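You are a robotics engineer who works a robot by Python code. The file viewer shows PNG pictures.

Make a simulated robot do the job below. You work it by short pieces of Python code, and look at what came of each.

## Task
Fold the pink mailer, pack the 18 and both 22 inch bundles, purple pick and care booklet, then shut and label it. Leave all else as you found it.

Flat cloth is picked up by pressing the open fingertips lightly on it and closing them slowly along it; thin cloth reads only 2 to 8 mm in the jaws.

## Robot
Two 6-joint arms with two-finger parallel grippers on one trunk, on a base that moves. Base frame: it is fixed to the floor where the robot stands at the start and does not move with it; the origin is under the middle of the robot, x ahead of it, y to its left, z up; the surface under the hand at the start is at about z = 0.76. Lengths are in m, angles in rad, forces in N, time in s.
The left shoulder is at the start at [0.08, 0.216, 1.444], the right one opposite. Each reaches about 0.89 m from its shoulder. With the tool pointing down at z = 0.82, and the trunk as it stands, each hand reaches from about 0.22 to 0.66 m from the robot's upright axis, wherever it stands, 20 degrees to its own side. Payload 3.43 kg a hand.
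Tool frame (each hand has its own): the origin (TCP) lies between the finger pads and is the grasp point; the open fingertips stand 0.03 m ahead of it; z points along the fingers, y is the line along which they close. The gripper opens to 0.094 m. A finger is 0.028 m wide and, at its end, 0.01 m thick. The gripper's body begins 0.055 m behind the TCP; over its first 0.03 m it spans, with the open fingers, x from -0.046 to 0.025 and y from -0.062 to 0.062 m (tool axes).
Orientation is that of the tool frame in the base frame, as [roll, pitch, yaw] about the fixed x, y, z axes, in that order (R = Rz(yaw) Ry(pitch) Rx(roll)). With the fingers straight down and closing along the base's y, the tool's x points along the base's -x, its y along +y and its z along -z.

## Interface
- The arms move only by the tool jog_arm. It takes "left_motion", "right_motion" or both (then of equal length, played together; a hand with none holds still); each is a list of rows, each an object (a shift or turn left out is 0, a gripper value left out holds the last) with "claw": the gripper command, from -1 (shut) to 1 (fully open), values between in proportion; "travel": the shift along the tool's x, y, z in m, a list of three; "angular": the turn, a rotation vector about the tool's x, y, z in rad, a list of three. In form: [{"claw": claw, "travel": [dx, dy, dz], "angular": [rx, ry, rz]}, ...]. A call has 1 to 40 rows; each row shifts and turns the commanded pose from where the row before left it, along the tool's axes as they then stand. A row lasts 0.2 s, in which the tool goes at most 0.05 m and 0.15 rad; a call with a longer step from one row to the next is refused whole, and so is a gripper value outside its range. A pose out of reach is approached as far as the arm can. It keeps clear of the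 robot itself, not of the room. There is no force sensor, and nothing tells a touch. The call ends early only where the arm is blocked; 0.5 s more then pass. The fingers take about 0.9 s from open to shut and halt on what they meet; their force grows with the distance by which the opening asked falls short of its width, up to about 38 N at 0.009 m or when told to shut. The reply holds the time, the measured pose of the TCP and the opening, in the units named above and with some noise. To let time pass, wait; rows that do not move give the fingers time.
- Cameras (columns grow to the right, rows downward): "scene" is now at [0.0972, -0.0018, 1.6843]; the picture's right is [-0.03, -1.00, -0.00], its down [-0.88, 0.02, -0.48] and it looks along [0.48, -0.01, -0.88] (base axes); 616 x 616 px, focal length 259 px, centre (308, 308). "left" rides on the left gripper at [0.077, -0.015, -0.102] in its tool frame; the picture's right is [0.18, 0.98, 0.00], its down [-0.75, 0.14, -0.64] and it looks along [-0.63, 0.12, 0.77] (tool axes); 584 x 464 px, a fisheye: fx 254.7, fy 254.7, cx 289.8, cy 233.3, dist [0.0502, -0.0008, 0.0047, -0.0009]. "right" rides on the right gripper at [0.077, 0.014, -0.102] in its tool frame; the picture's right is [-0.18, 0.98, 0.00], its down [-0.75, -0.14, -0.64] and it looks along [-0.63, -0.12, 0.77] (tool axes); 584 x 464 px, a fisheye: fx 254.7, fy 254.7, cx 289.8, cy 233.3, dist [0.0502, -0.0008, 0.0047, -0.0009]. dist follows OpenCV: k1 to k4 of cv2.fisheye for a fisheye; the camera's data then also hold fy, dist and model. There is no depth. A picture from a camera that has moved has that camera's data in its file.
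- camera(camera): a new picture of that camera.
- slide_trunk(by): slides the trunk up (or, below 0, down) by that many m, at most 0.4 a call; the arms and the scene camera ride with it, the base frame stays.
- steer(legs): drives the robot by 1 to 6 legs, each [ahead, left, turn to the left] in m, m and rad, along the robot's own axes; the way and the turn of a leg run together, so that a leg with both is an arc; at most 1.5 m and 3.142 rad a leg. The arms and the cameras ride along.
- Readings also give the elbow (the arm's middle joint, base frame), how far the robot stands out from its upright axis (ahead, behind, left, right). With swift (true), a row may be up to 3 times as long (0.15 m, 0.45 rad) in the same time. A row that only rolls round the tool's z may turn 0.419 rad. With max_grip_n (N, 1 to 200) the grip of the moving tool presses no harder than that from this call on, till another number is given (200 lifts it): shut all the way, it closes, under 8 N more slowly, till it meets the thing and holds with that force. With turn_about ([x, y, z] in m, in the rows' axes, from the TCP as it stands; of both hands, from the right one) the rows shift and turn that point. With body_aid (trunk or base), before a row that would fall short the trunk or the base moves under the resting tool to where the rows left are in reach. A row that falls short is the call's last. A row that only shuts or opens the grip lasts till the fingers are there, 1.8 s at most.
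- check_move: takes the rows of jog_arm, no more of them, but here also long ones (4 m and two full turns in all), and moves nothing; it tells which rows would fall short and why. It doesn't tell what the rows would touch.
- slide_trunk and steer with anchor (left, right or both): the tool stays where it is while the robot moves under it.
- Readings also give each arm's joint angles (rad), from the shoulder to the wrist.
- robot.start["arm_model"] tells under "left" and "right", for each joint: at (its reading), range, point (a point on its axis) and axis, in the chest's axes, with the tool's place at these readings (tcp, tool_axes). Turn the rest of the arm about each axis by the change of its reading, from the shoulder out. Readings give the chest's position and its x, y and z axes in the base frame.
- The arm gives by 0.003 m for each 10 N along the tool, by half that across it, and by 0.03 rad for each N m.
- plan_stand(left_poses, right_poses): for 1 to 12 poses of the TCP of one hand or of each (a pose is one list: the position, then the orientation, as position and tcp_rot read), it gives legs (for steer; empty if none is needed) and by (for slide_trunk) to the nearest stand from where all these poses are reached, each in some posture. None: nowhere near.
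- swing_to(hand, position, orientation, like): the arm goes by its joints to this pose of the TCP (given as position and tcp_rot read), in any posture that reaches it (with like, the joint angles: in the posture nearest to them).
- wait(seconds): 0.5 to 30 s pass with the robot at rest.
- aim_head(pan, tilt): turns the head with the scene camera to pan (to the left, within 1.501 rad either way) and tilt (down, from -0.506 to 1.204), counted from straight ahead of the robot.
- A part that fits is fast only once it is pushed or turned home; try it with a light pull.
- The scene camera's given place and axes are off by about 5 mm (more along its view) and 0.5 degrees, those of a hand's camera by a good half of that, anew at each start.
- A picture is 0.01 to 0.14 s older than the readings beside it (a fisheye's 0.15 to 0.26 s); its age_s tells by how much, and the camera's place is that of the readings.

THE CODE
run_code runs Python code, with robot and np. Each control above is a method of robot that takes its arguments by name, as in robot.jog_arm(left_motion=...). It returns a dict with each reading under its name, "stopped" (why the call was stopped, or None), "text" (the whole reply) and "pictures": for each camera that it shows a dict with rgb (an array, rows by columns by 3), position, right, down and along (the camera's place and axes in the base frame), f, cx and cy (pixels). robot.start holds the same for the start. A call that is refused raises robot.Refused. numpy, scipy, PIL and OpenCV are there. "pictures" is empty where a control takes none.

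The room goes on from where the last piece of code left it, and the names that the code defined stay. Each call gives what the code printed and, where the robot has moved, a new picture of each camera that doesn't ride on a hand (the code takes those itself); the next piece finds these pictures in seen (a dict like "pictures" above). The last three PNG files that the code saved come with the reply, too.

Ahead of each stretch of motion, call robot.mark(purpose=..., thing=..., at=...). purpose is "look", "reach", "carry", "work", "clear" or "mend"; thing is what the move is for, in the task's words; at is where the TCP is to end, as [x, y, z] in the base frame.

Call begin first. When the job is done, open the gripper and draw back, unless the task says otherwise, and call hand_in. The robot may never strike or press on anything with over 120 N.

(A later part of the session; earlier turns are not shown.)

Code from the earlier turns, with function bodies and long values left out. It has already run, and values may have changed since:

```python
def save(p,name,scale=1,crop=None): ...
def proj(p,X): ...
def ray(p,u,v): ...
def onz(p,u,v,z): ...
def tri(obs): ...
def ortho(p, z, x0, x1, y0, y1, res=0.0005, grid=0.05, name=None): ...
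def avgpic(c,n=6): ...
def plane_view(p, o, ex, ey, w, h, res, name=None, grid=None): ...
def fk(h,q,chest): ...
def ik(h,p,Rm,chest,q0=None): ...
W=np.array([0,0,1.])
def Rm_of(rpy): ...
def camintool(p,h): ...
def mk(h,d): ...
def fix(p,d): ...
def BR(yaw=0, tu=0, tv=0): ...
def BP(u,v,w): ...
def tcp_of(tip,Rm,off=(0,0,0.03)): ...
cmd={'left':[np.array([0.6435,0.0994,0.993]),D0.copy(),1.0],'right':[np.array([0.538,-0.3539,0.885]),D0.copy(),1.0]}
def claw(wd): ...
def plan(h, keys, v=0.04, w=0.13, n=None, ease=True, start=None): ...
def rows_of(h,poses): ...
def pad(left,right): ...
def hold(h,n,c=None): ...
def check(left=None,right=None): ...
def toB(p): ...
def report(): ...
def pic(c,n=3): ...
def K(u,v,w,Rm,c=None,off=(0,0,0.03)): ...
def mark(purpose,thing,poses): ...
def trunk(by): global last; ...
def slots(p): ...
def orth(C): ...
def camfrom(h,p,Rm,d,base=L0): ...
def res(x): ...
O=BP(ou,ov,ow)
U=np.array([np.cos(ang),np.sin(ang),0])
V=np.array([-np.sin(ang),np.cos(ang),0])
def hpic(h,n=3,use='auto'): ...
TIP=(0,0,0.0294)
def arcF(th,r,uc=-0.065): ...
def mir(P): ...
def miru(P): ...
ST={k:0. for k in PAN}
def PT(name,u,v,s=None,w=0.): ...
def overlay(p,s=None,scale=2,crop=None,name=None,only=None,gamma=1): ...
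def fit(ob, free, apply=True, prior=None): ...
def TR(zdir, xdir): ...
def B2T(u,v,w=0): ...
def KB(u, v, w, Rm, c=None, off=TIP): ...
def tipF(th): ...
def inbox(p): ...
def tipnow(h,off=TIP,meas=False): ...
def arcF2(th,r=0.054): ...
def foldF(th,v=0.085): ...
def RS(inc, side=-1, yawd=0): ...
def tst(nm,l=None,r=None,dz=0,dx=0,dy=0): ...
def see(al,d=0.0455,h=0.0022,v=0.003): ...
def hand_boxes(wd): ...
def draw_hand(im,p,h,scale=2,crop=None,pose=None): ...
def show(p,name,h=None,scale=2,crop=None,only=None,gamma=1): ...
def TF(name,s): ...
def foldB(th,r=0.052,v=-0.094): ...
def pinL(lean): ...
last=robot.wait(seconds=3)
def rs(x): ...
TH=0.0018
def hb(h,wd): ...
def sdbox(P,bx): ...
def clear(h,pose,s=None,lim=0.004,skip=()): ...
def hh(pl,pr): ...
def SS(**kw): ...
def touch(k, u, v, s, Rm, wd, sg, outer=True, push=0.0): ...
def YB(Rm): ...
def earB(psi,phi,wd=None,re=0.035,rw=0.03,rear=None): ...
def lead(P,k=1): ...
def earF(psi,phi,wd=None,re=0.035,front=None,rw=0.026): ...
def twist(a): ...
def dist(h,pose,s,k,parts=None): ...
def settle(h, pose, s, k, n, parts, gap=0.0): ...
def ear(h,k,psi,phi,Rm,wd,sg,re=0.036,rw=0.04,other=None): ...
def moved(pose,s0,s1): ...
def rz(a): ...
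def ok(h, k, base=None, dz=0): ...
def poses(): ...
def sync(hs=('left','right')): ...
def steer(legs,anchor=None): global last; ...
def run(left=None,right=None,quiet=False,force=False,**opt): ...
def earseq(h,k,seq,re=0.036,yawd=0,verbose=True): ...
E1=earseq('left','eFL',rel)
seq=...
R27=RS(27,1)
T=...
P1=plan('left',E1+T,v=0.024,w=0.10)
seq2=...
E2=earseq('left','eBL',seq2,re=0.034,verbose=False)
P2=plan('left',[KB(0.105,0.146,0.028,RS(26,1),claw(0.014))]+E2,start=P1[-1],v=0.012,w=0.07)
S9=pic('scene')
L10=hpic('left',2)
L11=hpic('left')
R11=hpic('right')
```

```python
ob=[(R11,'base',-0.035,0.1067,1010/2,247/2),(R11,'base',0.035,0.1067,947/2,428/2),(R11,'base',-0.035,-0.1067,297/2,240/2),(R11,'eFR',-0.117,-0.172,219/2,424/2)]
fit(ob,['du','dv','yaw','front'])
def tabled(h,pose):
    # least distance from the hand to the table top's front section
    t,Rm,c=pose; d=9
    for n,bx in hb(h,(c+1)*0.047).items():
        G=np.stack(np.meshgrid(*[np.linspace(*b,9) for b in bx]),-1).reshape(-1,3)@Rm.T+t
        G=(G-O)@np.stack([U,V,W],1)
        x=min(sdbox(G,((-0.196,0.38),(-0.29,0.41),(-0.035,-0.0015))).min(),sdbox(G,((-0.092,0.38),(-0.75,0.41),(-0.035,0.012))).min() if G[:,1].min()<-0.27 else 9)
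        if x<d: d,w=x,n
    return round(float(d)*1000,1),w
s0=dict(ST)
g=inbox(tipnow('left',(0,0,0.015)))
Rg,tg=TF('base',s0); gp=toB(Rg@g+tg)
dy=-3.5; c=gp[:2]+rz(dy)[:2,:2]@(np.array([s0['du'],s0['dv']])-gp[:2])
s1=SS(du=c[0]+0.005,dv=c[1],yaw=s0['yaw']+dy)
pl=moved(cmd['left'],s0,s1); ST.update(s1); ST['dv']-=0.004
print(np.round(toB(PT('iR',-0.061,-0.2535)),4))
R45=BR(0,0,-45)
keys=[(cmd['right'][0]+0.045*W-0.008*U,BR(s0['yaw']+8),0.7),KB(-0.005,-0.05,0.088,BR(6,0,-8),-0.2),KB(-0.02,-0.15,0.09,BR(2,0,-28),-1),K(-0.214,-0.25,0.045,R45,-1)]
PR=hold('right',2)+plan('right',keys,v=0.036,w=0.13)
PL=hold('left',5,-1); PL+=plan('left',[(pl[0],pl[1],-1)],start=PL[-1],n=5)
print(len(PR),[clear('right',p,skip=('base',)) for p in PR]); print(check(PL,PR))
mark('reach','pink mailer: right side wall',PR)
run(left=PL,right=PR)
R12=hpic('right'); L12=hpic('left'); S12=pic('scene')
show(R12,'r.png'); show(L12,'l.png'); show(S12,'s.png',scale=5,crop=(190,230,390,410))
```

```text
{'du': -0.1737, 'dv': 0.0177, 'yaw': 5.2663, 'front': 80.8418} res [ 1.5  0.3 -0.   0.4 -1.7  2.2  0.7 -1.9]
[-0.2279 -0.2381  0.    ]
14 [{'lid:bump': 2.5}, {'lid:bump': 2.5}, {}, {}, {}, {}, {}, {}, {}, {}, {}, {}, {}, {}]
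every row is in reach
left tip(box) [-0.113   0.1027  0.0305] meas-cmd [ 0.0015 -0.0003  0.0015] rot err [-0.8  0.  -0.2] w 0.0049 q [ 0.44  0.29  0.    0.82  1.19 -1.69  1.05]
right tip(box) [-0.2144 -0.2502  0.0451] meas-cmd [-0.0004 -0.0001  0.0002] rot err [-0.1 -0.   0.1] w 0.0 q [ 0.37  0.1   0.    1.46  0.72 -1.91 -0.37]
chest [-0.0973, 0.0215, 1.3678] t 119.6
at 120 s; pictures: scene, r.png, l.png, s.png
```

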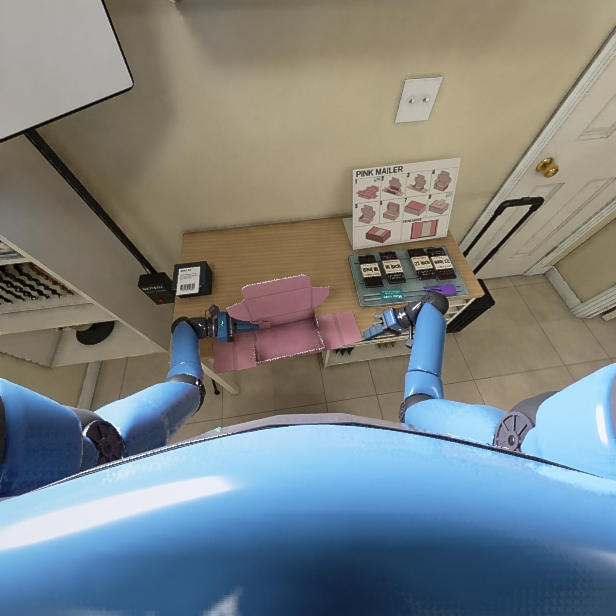

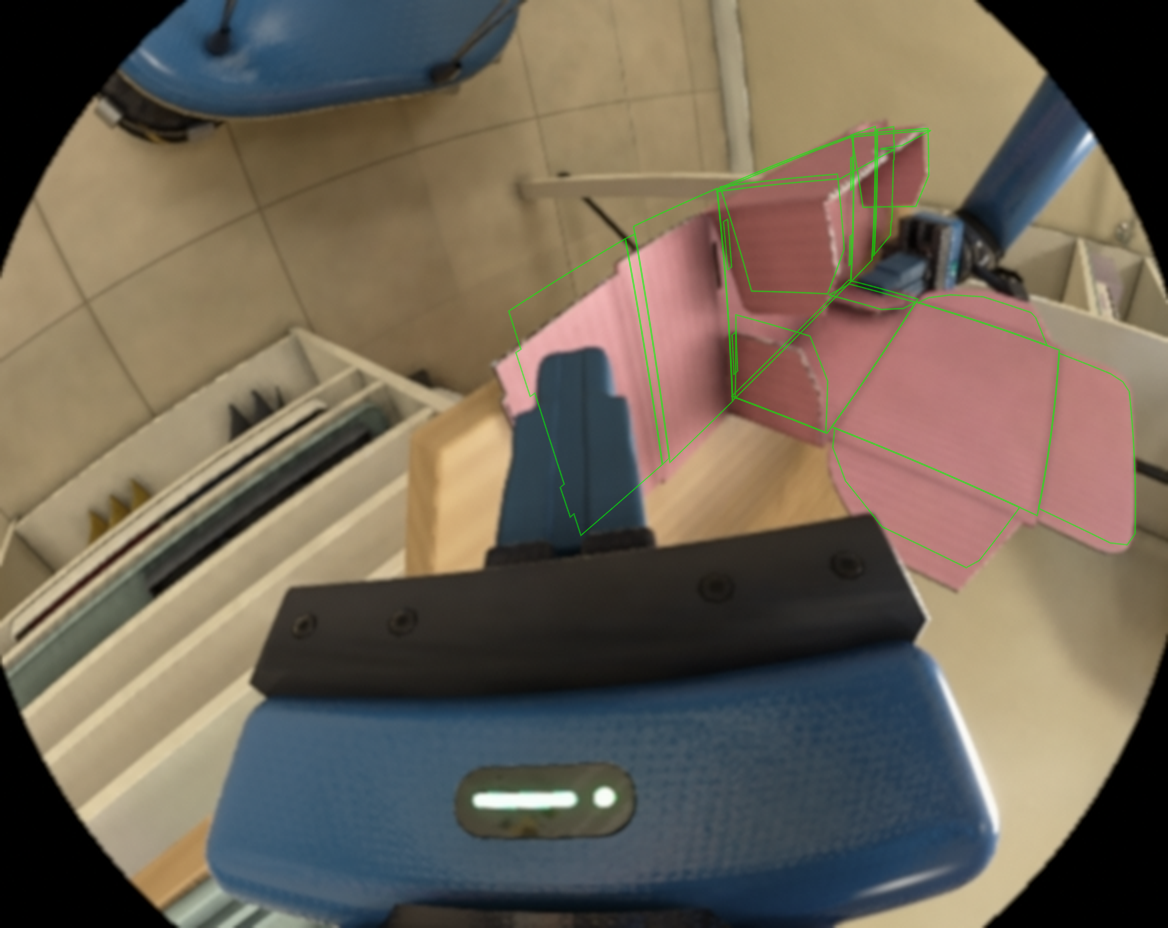

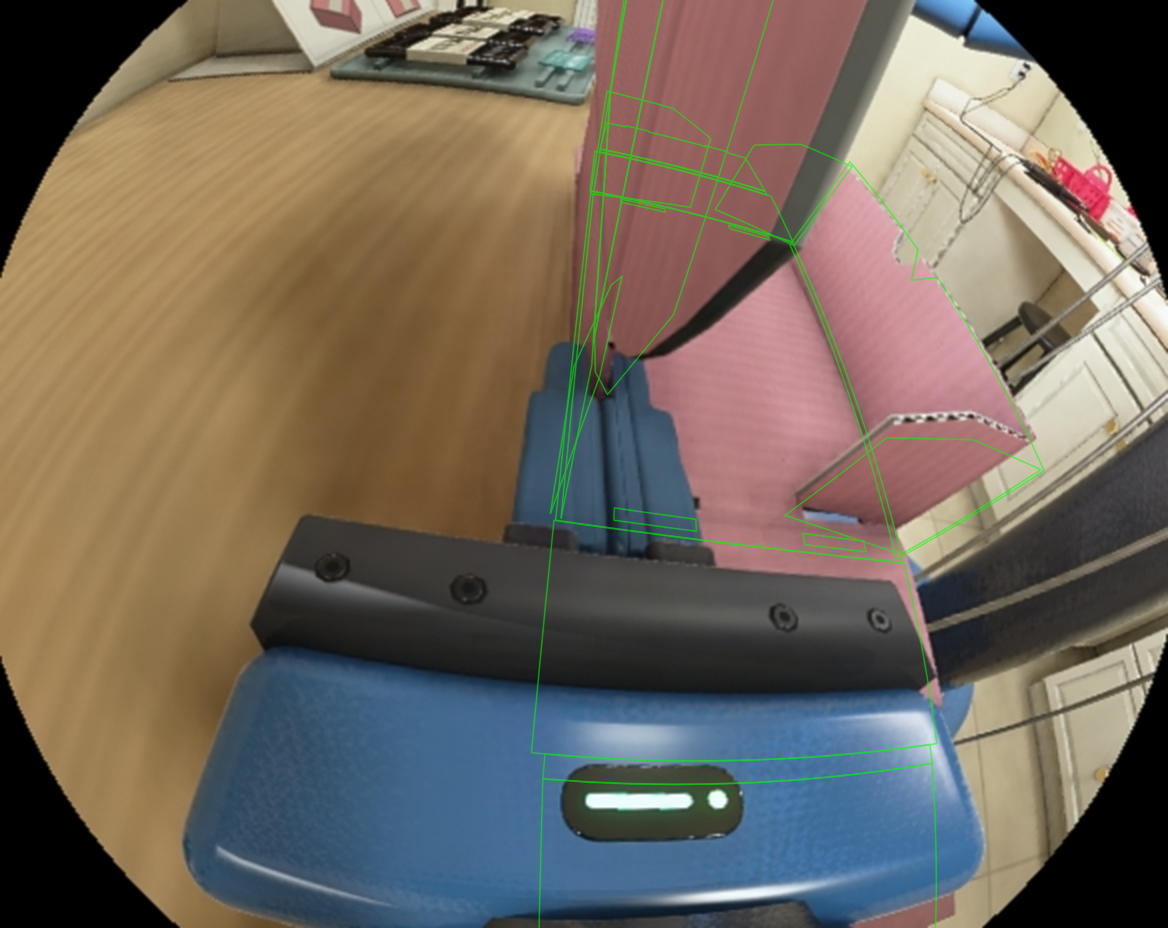

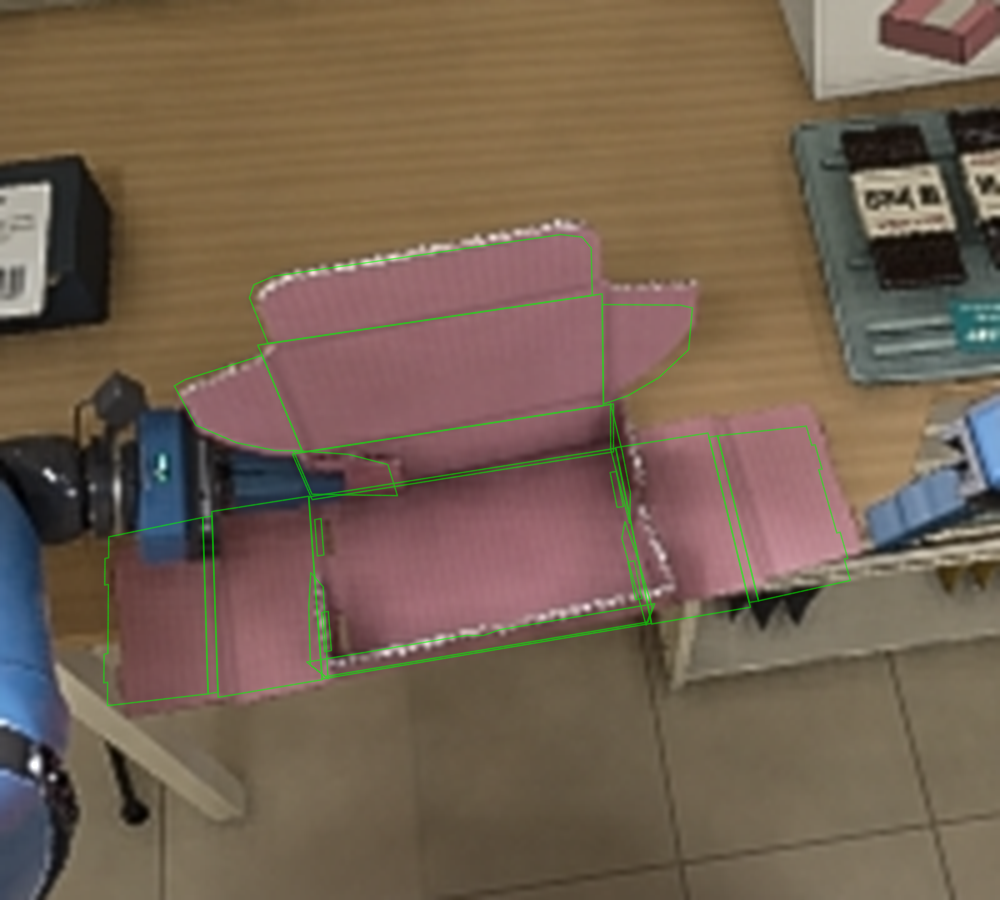

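```python
ob=[(R12,'iR',-0.061,-0.2535,494/2,366/2),(R12,'oR',-0.068,-0.181,622/2,261/2),(R12,'oR',0.068,-0.181,664/2,484/2),(R12,'base',0.0675,-0.112,731/2,413/2),(L12,'front',-0.135,0.11,1036/2,436/2),(L12,'base',-0.0675,0.11,897/2,528/2),(R12,'back',0.135,-0.11,824/2,444/2)]
fit(ob,['du','dv','yaw','front','back'])
print(np.round(toB(PT('iR',-0.061,-0.2535)),4))
for px in ((480,392),(440,420),(436,470),(436,560)): print(np.round(toB(onz(R12,px[0]/2,px[1]/2,O[2]-0.0015)),4))
show(R12,'r.png',scale=4,crop=(180,50,480,310)); save(R12,'r2.png',8,(190,150,300,250))
```

```text
{'du': -0.1717, 'dv': 0.0074, 'yaw': 4.6541, 'front': 79.2831, 'back': 90.7874} res [ 0.4 -0.5 -1.5  0.7  0.8 -0.3 -1.5  1.4 -0.7  1.2  1.2  0.2 -0.8 -0. ]
[-0.2119 -0.2502  0.    ]
[-0.2048 -0.2587 -0.0015]
[-0.2041 -0.2771 -0.0015]
[-0.1876 -0.2862 -0.0015]
[-0.1526 -0.3026 -0.0015]
at 120 s; pictures: r.png, r2.png
```

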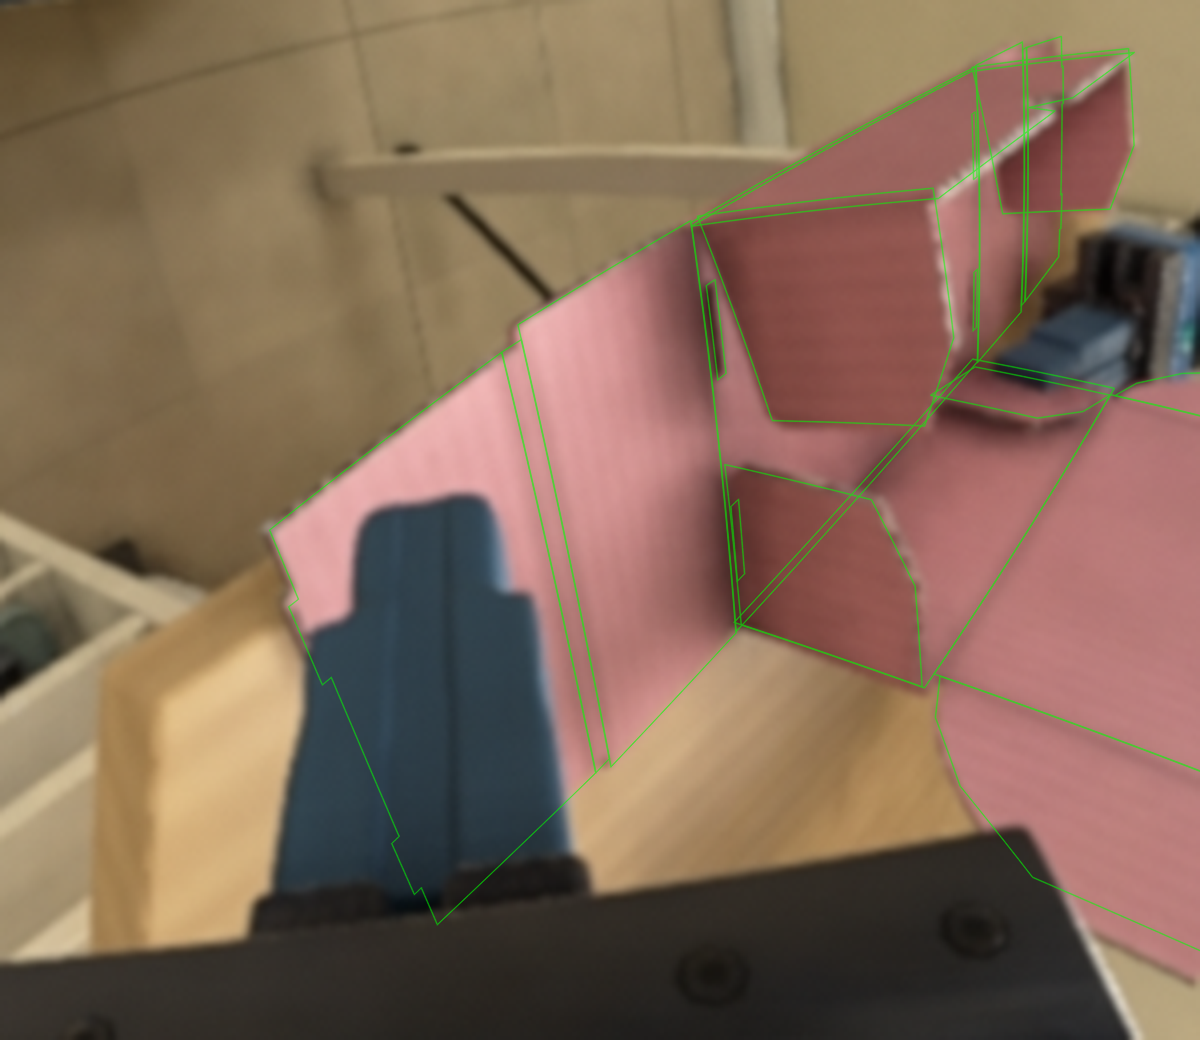

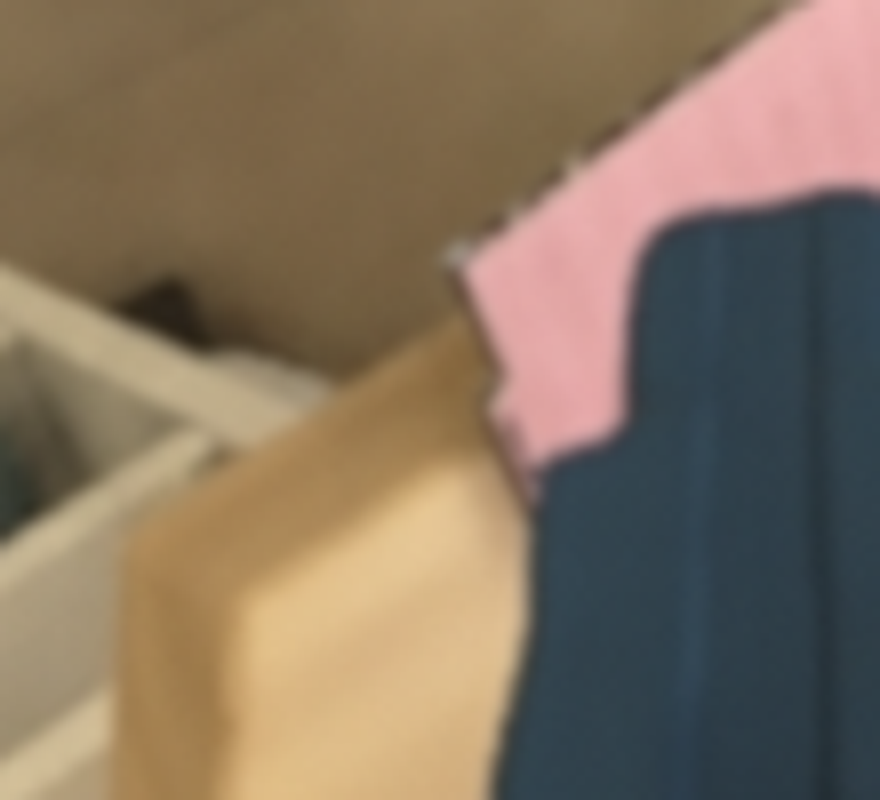

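```python
for px in ((248.7,206.3),(219.4,225),(217.5,245)): print(np.round(toB(onz(R12,px[0],px[1],O[2]-0.0015)),4))
def side(h,al,th,lam,wd,u=0.0,d=0.032,edge=0.0,yaw=None,fs=0.5):
    # pose with the inner finger's end on the inner wall, outer wall at al, double crease at th
    S='R' if h=='right' else 'L'; sv=-1 if S=='R' else 1; sg=-sv
    s=SS(**{'o'+S:al,'s'+S:th*fs,'i'+S:th*(1-fs)})
    Rm=YB(BR(0,0,sv*lam)) if yaw is None else BR(yaw,0,sv*lam)
    p=touch('i'+S,u,sv*(0.1875+d),s,Rm,wd,sg)
    return p,s
def undertip(h,chord,lam,ut,along=0.03,yaw=0,r=0.1415):
    # the flap's tip edge rests on the back of the upper finger; ut: table u of the finger's middle
    sv=-1 if h=='right' else 1; Rm=BR(yaw,0,sv*lam); a=np.radians(chord)
    P=toB(PT('base',-0.056,sv*(0.112+r*np.cos(a)),None,r*np.sin(a)-0.0018))
    return K(ut,P[1],P[2],Rm,-1,off=(0,-sv*0.0145,0.0295-along))
UT=-0.2135
k0=undertip('right',0,46,UT); sh=lambda k,v,w:(k[0]+v*V+w*W,k[1],k[2])
keysA=[sh(k0,-0.036,0.028),sh(k0,-0.02,0.001),sh(k0,-0.002,-0.007)]
keysB=[k0,undertip('right',8,47,UT),undertip('right',16,48,UT+0.001),undertip('right',24,50,UT+0.008)]
for k in keysA+keysB: print(np.round(toB(k[0]+k[1]@np.array(TIP)),4),tabled('right',k),clear('right',k,lim=0.006))
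keysC=[]
for al,th,lam,wd,u in ((32,18,54,0.0,-0.036),(46,24,57,0.008,-0.024),(60,30,58,0.02,-0.012),(74,36,58,0.034,-0.004),(86,42,56,0.042,0.0)):
    p,s=side('right',al,th,lam,wd,u); keysC.append(p)
    print(al,np.round(toB(p[0]+p[1]@np.array(TIP)),4),tabled('right',p),clear('right',p,s,lim=0.006))
PA=plan('right',keysA,v=0.02); 
for p in PA: print(tabled('right',p),clear('right',p,lim=0.01))
print(check(right=PA+plan('right',keysB+keysC,start=PA[-1],v=0.018,w=0.08)))
```

```text
[-0.1931 -0.2547 -0.0015]
[-0.194  -0.282  -0.0015]
[-0.1805 -0.2898 -0.0015]
[-0.2135 -0.2743 -0.005 ] (3.5, 'tip-') {}
[-0.2135 -0.2583 -0.032 ] (2.5, 'fin+') {}
[-0.2135 -0.2403 -0.04  ] (2.5, 'fin+') {}
[-0.2135 -0.2383 -0.033 ] (2.5, 'fin-') {'iR:fin+': -0.1}
[-0.2135 -0.2364 -0.0131] (2.5, 'fin-') {'iR:tip+': -4.8, 'iR:fin+': 3.1, 'iR:tip-': -0.5, 'iR:fin-': 3.0}
[-0.2125 -0.2318  0.0064] (2.5, 'tip-') {'iR:tip-': -0.3}
[-0.2055 -0.224   0.0254] (18.8, 'tip-') {}
32 [-0.1911 -0.1979  0.0561] (49.0, 'tip-') {'iR:tip+': 1.2, 'iR:fin+': 2.0}
46 [-0.1807 -0.1773  0.0743] (63.6, 'tip-') {'iR:tip+': 1.5}
60 [-0.1707 -0.1521  0.0834] (67.4, 'tip-') {'iR:tip+': 0.9}
74 [-0.1649 -0.1252  0.0827] (60.8, 'tip-') {'iR:tip+': 1.0}
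86 [-0.1627 -0.1025  0.077 ] (52.3, 'tip-') {'iR:tip+': 1.0}
(35.0, 'tip-') {}
(24.0, 'tip-') {}
(9.3, 'tip-') {}
(3.5, 'tip+') {}
(2.5, 'fin-') {}
(2.5, 'fin+') {}
(2.5, 'fin+') {'iR:fin+': 9.1}
(2.5, 'fin+') {'iR:fin+': 6.1}
every row is in reach
at 120 s; pictures: scene
```

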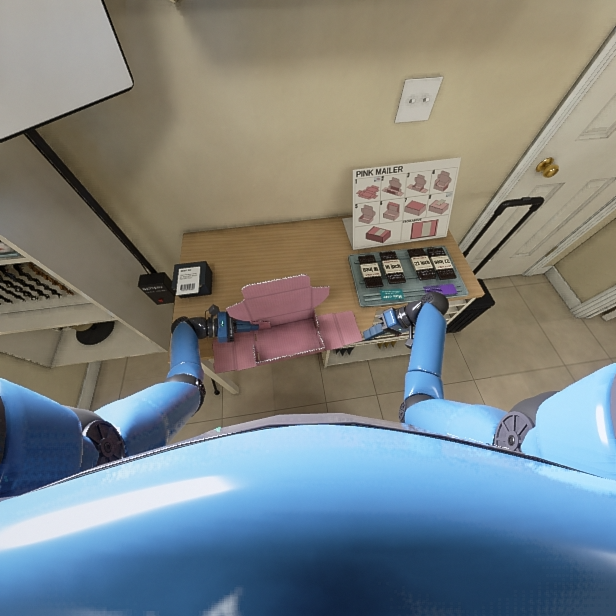

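```python
mark('reach','pink mailer: right side wall',PA); run(right=PA,quiet=True)
R13=hpic('right',2); show(R13,'r0.png','right')
PB=plan('right',keysB+keysC[:2],v=0.018,w=0.08)
mark('work','pink mailer: right side wall',PB); run(right=PB)
ST.update(oR=46,sR=12,iR=12)
R14=hpic('right'); S14=pic('scene'); show(R14,'r.png'); show(S14,'s.png',scale=5,crop=(190,230,390,410))
```

```text
left tip(box) [-0.1111  0.105   0.0308] meas-cmd [0.003  0.002  0.0018] rot err [-0.7 -0.4  0.2] w 0.0049 q [ 0.45  0.29  0.    0.82  1.19 -1.68  1.04]
right tip(box) [-0.18   -0.1757  0.0745] meas-cmd [0.0007 0.0011 0.0007] rot err [-0.2 -0.  -0.2] w 0.0077 q [ 0.23  0.19  0.    1.32  0.93 -1.89 -0.29]
chest [-0.0975, 0.0222, 1.3699] t 124.0
at 124 s; pictures: scene, r0.png, r.png, s.png
```

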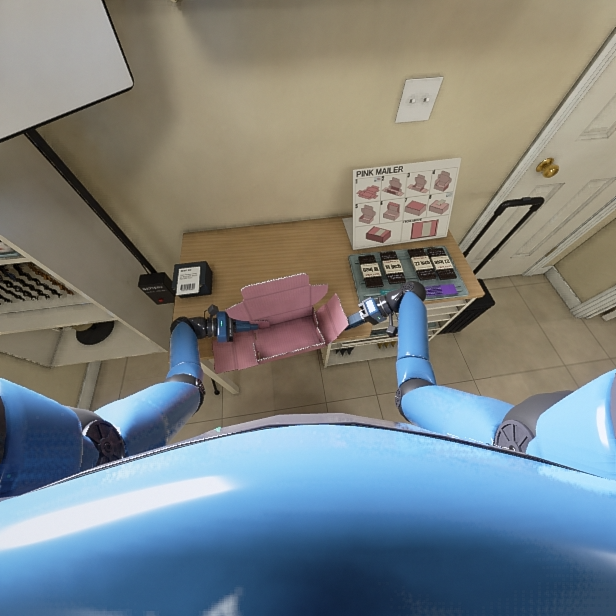

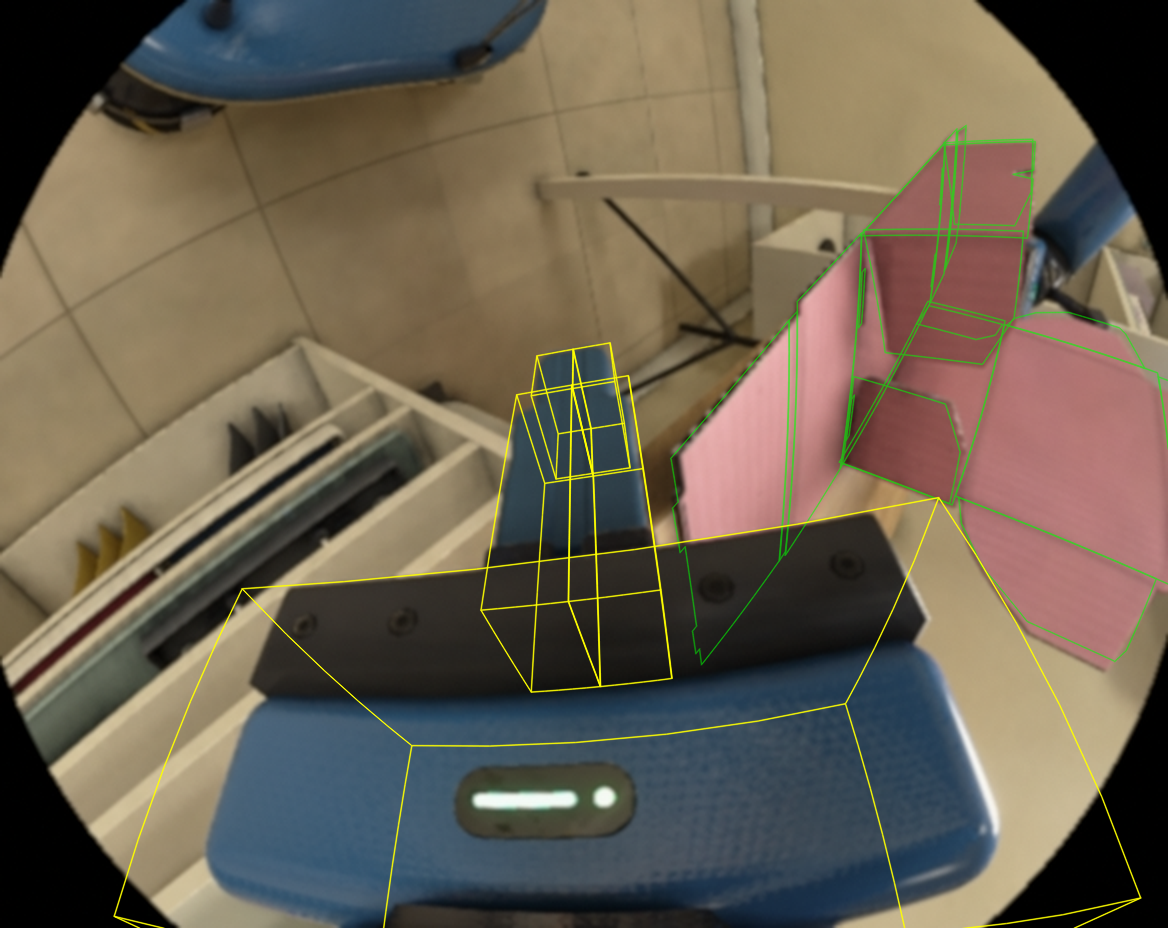

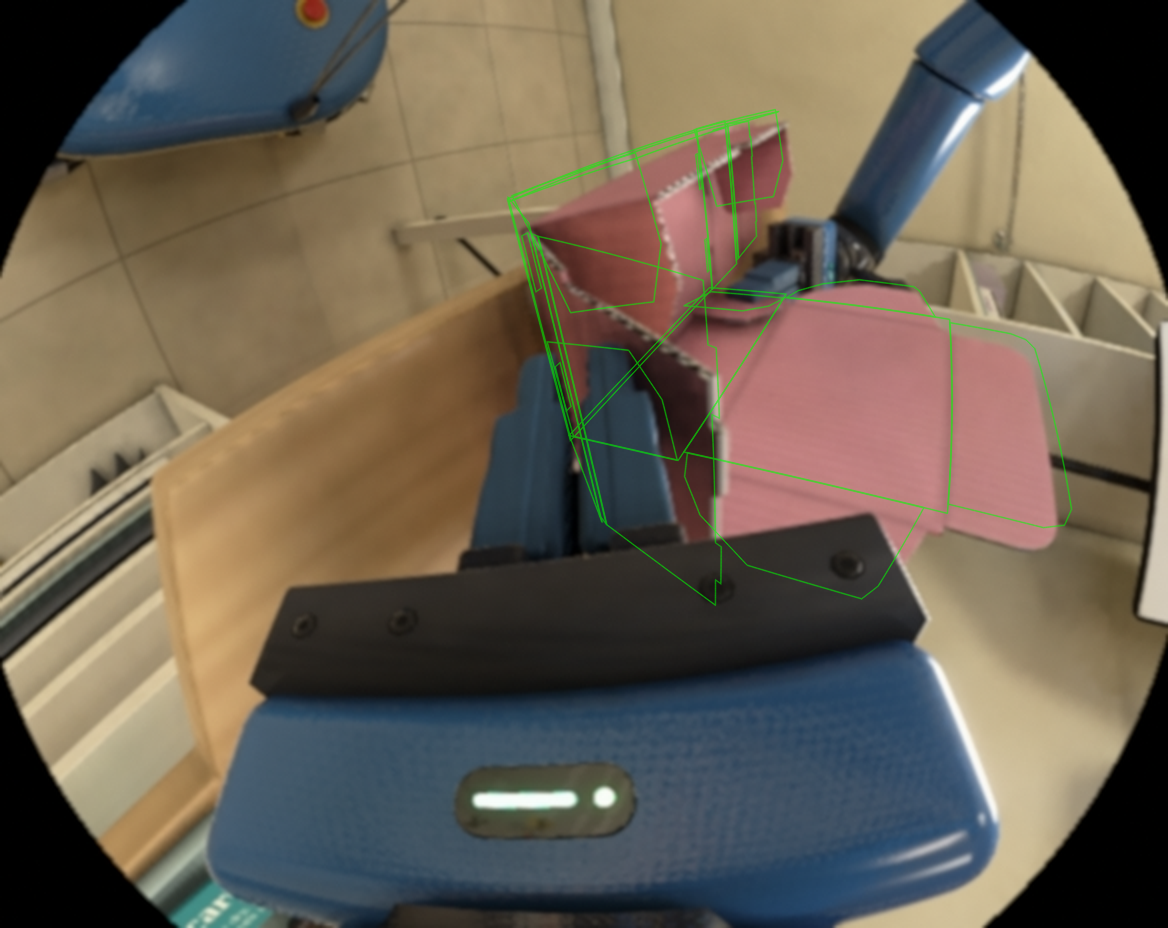

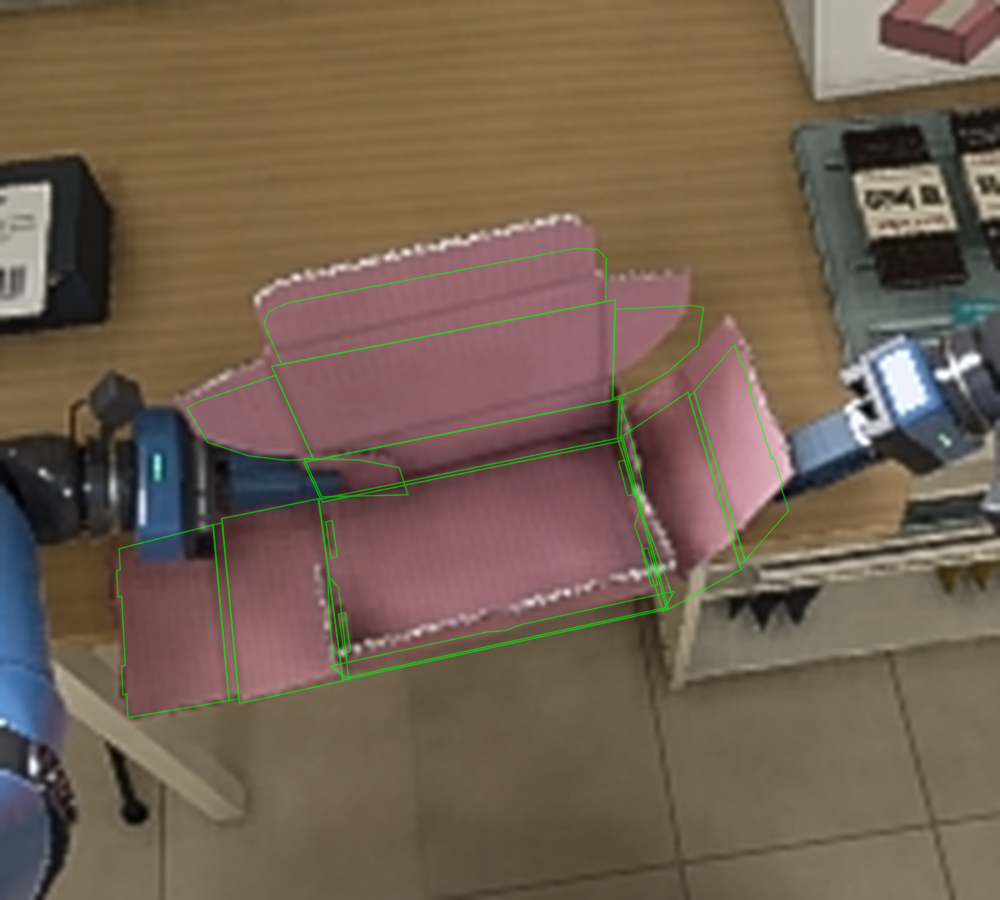

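```python
L14=hpic('left')
ob=[(R14,'base',-0.0675,-0.112,524/2,231/2),(R14,'front',-0.135,-0.11,657/2,197/2),(R14,'front',-0.135,0.11,786/2,124/2),(R14,'iR',-0.061,-0.2535,714/2,374/2),(R14,'oR',-0.068,-0.181,566/2,268/2),(R14,'lid',0.265,-0.103,945/2,531/2),
(S14,'front',-0.135,-0.11,190+674/5,230+568/5),(S14,'front',-0.135,0.11,190+338/5,230+652/5),(S14,'iR',0.061,-0.2535,190+728/5,230+316/5),(S14,'iR',-0.061,-0.2535,190+795/5,230+470/5),(S14,'lid',0.265,-0.103,190+606/5,230+268/5),(S14,'oL',-0.068,0.181,190+240/5,230+701/5),(S14,'iL',-0.061,0.2535,190+128/5,230+716/5)]
fit(ob,['du','dv','dw','yaw','pitch','roll','front','back','oR','iR'])
show(R14,'r.png'); show(S14,'s.png',scale=5,crop=(190,230,390,410)); show(L14,'l.png')
print(np.round(inbox(tipnow('right')),4))
```

```text
{'du': -0.1617, 'dv': 0.0093, 'dw': 0.004, 'yaw': 6.7201, 'pitch': 0.8332, 'roll': -0.4071, 'front': 79.3124, 'back': 91.0813, 'oR': 49.6886, 'iR': -2.123} res [-0.5 -0.7 -0.   0.4 -0.3 -1.1  0.2  0.2  0.1  0.5  0.3  0.7 -0.6 -0.5
 -1.6  0.   0.8  0.4 -0.5  1.6 -0.8  1.7 -0.  -1.   0.1 -0.4]
[-0.0418 -0.1834  0.0687]
at 124 s; pictures: r.png, s.png, l.png
```

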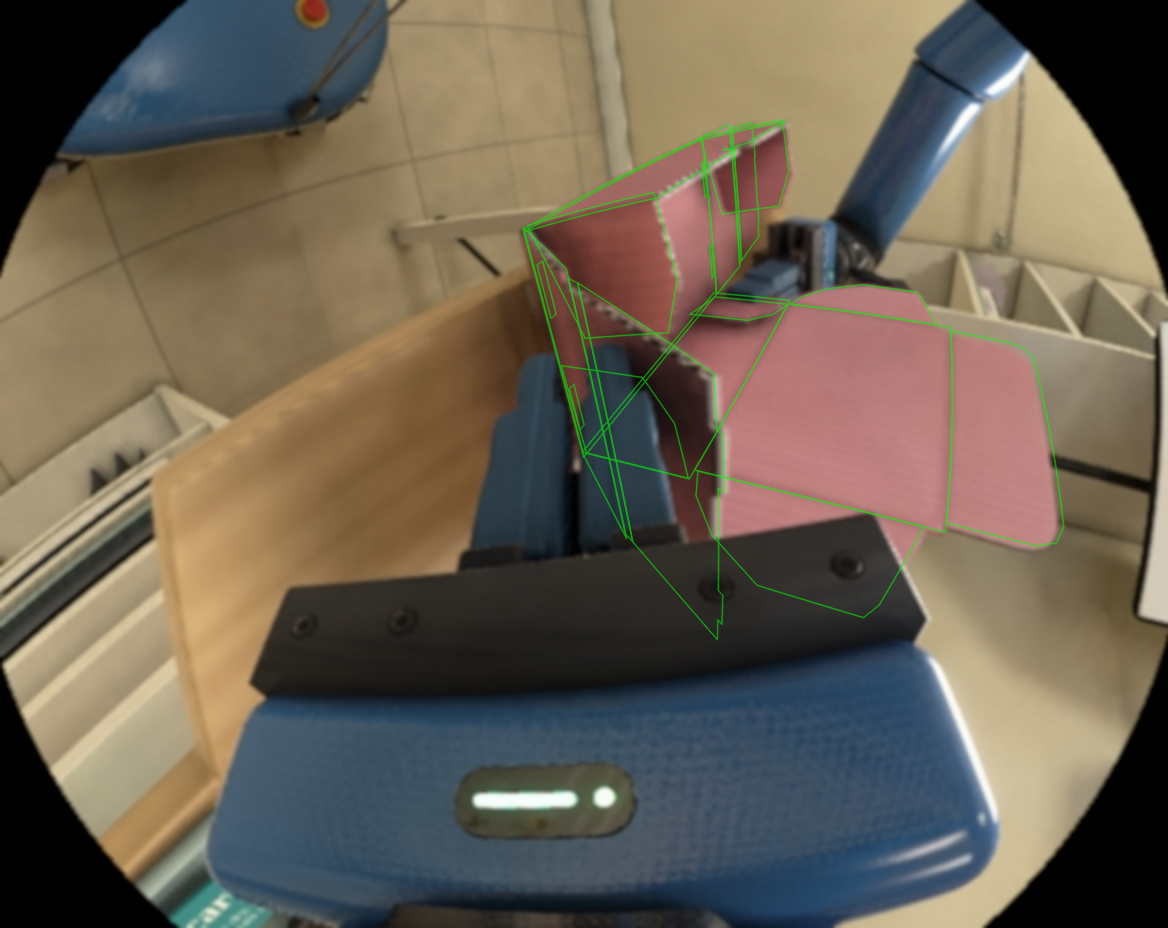

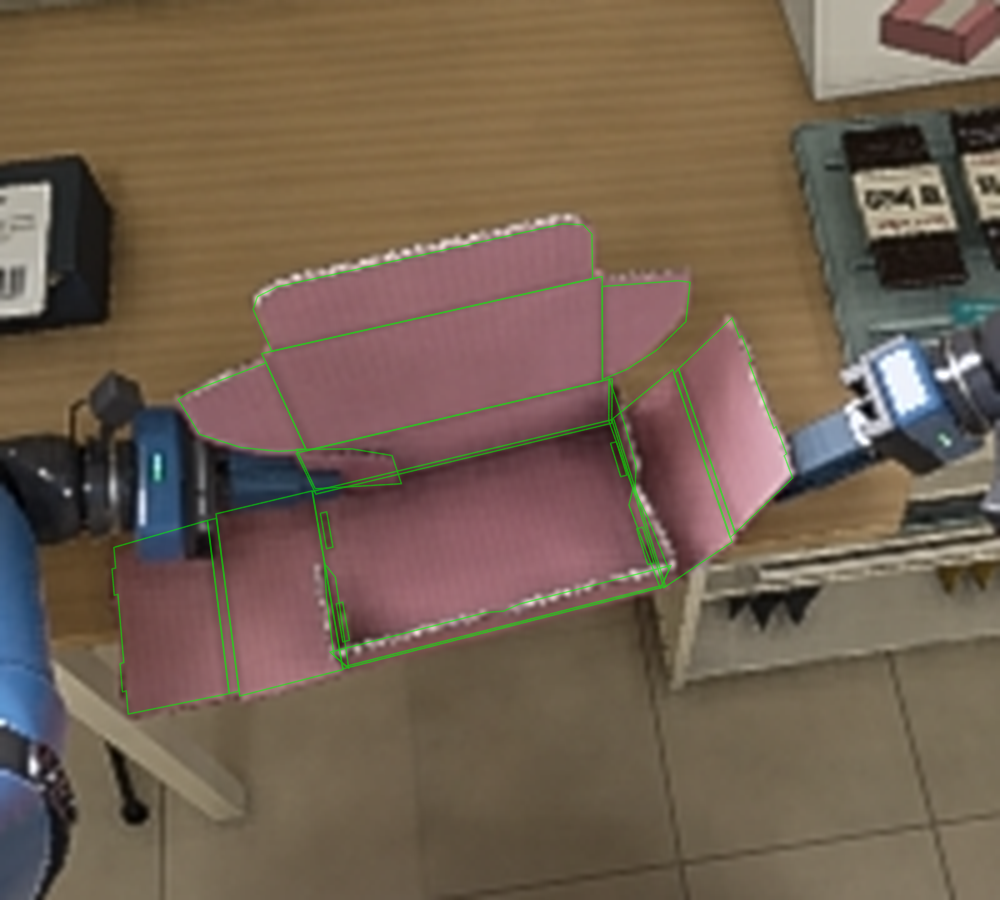

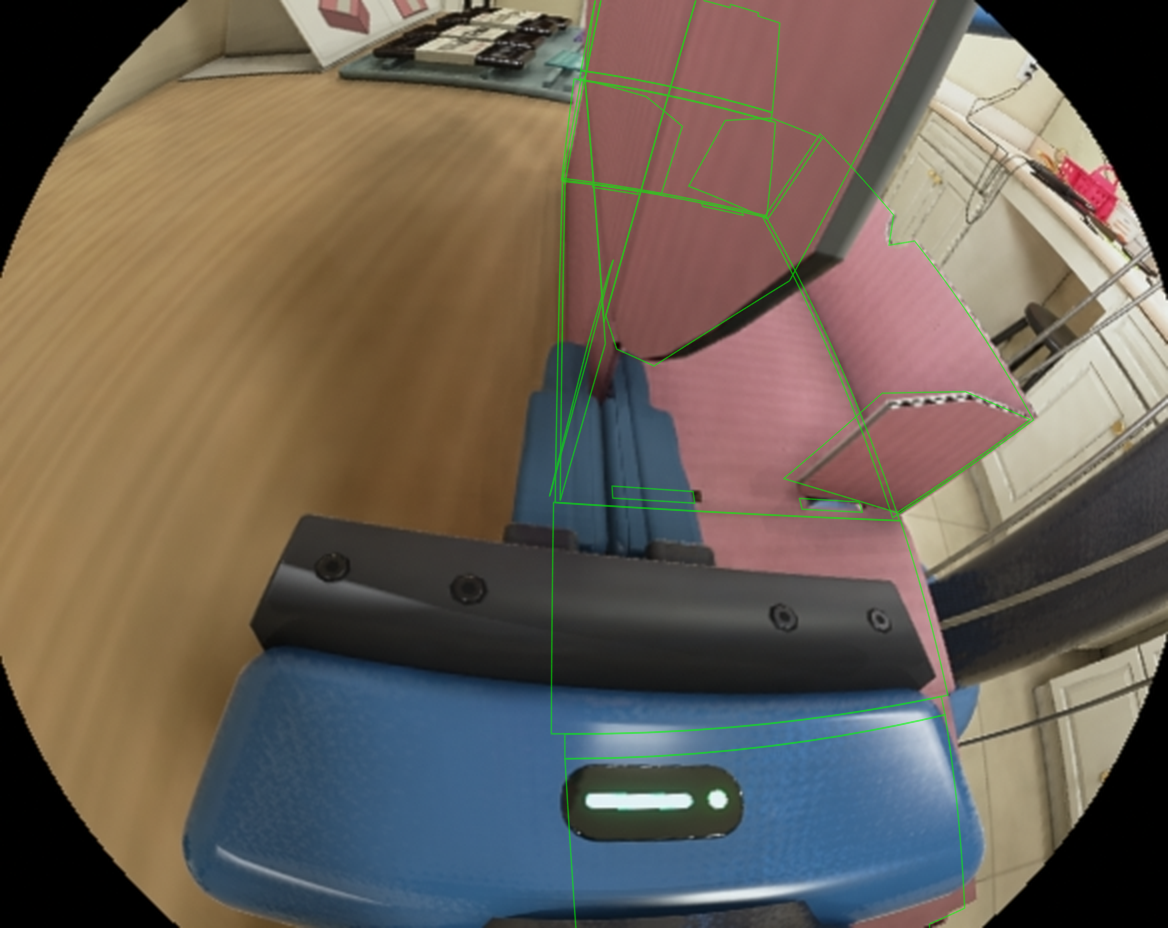

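```python
def roll(h,al,th,lam,wd,u=0.0,d=0.035,gap=0.0005):
    S='R' if h=='right' else 'L'; lo='-' if h=='right' else '+'
    if wd is None:
        a,b=0.004,0.08
        for i in range(14):
            m=(a+b)/2; p,s=side(h,al,th,lam,m,u,d)
            Rp_,tp=TF('o'+S,s); n=-Rp_[:,2]; sgl=-1 if h=='right' else 1
            # pad's tip edge of the outer finger against the outer face
            q=p[0]+p[1]@np.array([0,sgl*m/2,0.0295])
            if (q-(Rp_@np.array([0,0,-TH])+tp))@n>gap: b=m
            else: a=m
        wd=b
    return side(h,al,th,lam,wd,u,d)
KS=[]
for al,th,lam,wd,u,d in ((62,14,58,0.016,-0.028,0.03),(75,20,58,0.03,-0.014,0.032),(87,26,57,0.04,-0.004,0.034),(90,48,52,0.046,-0.002,0.035),(90,70,44,0.05,-0.002,0.035),(90,92,34,None,-0.002,0.035),(90,114,24,None,-0.002,0.035),(90,136,15,None,-0.002,0.035),(90,156,7,None,-0.002,0.035),(90,170,2,None,-0.002,0.035),(90,180,0,None,-0.002,0.036)):
    p,s=roll('right',al,th,lam,wd,u,d); KS.append(p)
    print(al,th,np.round(inbox(p[0]+p[1]@np.array(TIP)),4),'wd',round((p[2]+1)*.047,4),clear('right',p,s,lim=0.004),hh(cmd['left'],p)[0])
print(check(right=plan('right',KS,v=0.012,w=0.07)))
```

```text
62 14 [-0.0278 -0.1647  0.0822] wd 0.016 {'iR:tip+': 1.4} 0.254
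75 20 [-0.0137 -0.1407  0.0862] wd 0.03 {'iR:tip+': 0.9} 0.228
87 26 [-0.0037 -0.1158  0.084 ] wd 0.04 {'iR:tip+': 1.3} 0.2
90 48 [-0.0017 -0.1014  0.0751] wd 0.046 {'iR:tip+': 1.4} 0.18
90 70 [-0.0017 -0.0979  0.0657] wd 0.05 {'iR:tip+': 1.8} 0.169
90 92 [-0.0018 -0.0946  0.0587] wd 0.0435 {'eBR:tip-': 1.0, 'oR:tip-': 1.5, 'iR:tip+': 1.8} 0.161
90 114 [-0.0018 -0.0951  0.0503] wd 0.0382 {'eBR:tip-': 1.0, 'oR:tip-': 1.5, 'iR:tip+': 1.3} 0.158
90 136 [-0.0019 -0.0979  0.0425] wd 0.0303 {'eBR:tip-': 1.0, 'oR:tip-': 1.5, 'iR:tip+': 0.9} 0.162
90 156 [-0.002  -0.1022  0.0368] wd 0.0207 {'eBR:tip-': 1.2, 'oR:tip-': 1.4, 'iR:tip+': 1.2} 0.168
90 170 [-0.002  -0.106   0.0338] wd 0.013 {'eFR:tip+': 3.0, 'eFR:fin+': 2.9, 'eBR:tip-': 1.1, 'oR:tip-': 1.5, 'oR:fin-': 2.3, 'sR:fin-': 1.9, 'iR:tip+': 1.2, 'iR:fin+': 3.8} 0.161
90 180 [-0.002  -0.109   0.0313] wd 0.007 {'eFR:tip+': -2.2, 'eFR:fin+': -2.0, 'eBR:tip-': 1.0, 'eBR:fin-': 2.4, 'oR:tip-': 1.4, 'oR:fin-': 1.5, 'sR:fin+': -0.2, 'sR:fin-': 0.7, 'iR:tip+': 0.8, 'iR:fin+': 0.7} 0.158
every row is in reach
at 124 s; pictures: scene
```

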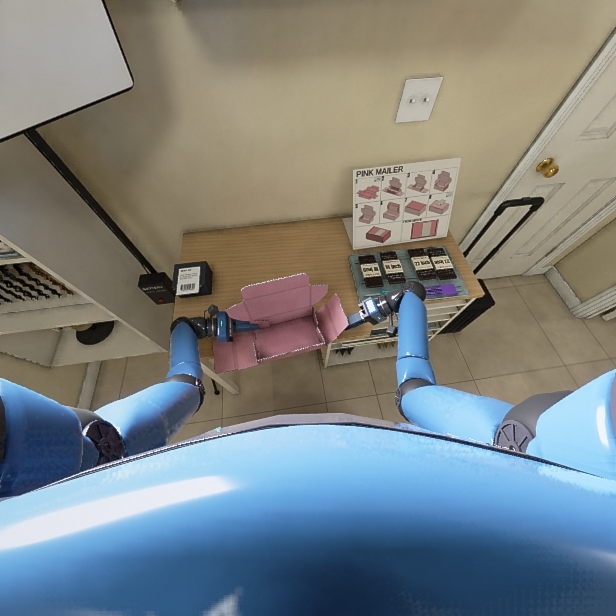

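```python
P=plan('right',KS[:5],v=0.013,w=0.07); print(len(P))
mark('work','pink mailer: right side wall',P); run(right=lead(P))
ST.update(oR=90,sR=35,iR=35)
R15=hpic('right'); S15=pic('scene'); L15=hpic('left'); show(R15,'r.png'); show(S15,'s.png',scale=5,crop=(190,230,390,410)); show(L15,'l.png')
```

```text
12
left tip(box) [-0.1113  0.1035  0.0311] meas-cmd [0.003  0.0005 0.0021] rot err [-0.7 -0.6 -0. ] w 0.0049 q [ 0.45  0.29  0.    0.82  1.19 -1.68  1.04]
right tip(box) [-0.1498 -0.0849  0.0693] meas-cmd [ 0.0011  0.0023 -0.0005] rot err [ 0.2 -0.  -0.1] w 0.0533 q [-0.07  0.2   0.    1.42  0.77 -1.72 -0.08]
chest [-0.0977, 0.022, 1.3699] t 127.0
at 127 s; pictures: scene, r.png, s.png, l.png
```

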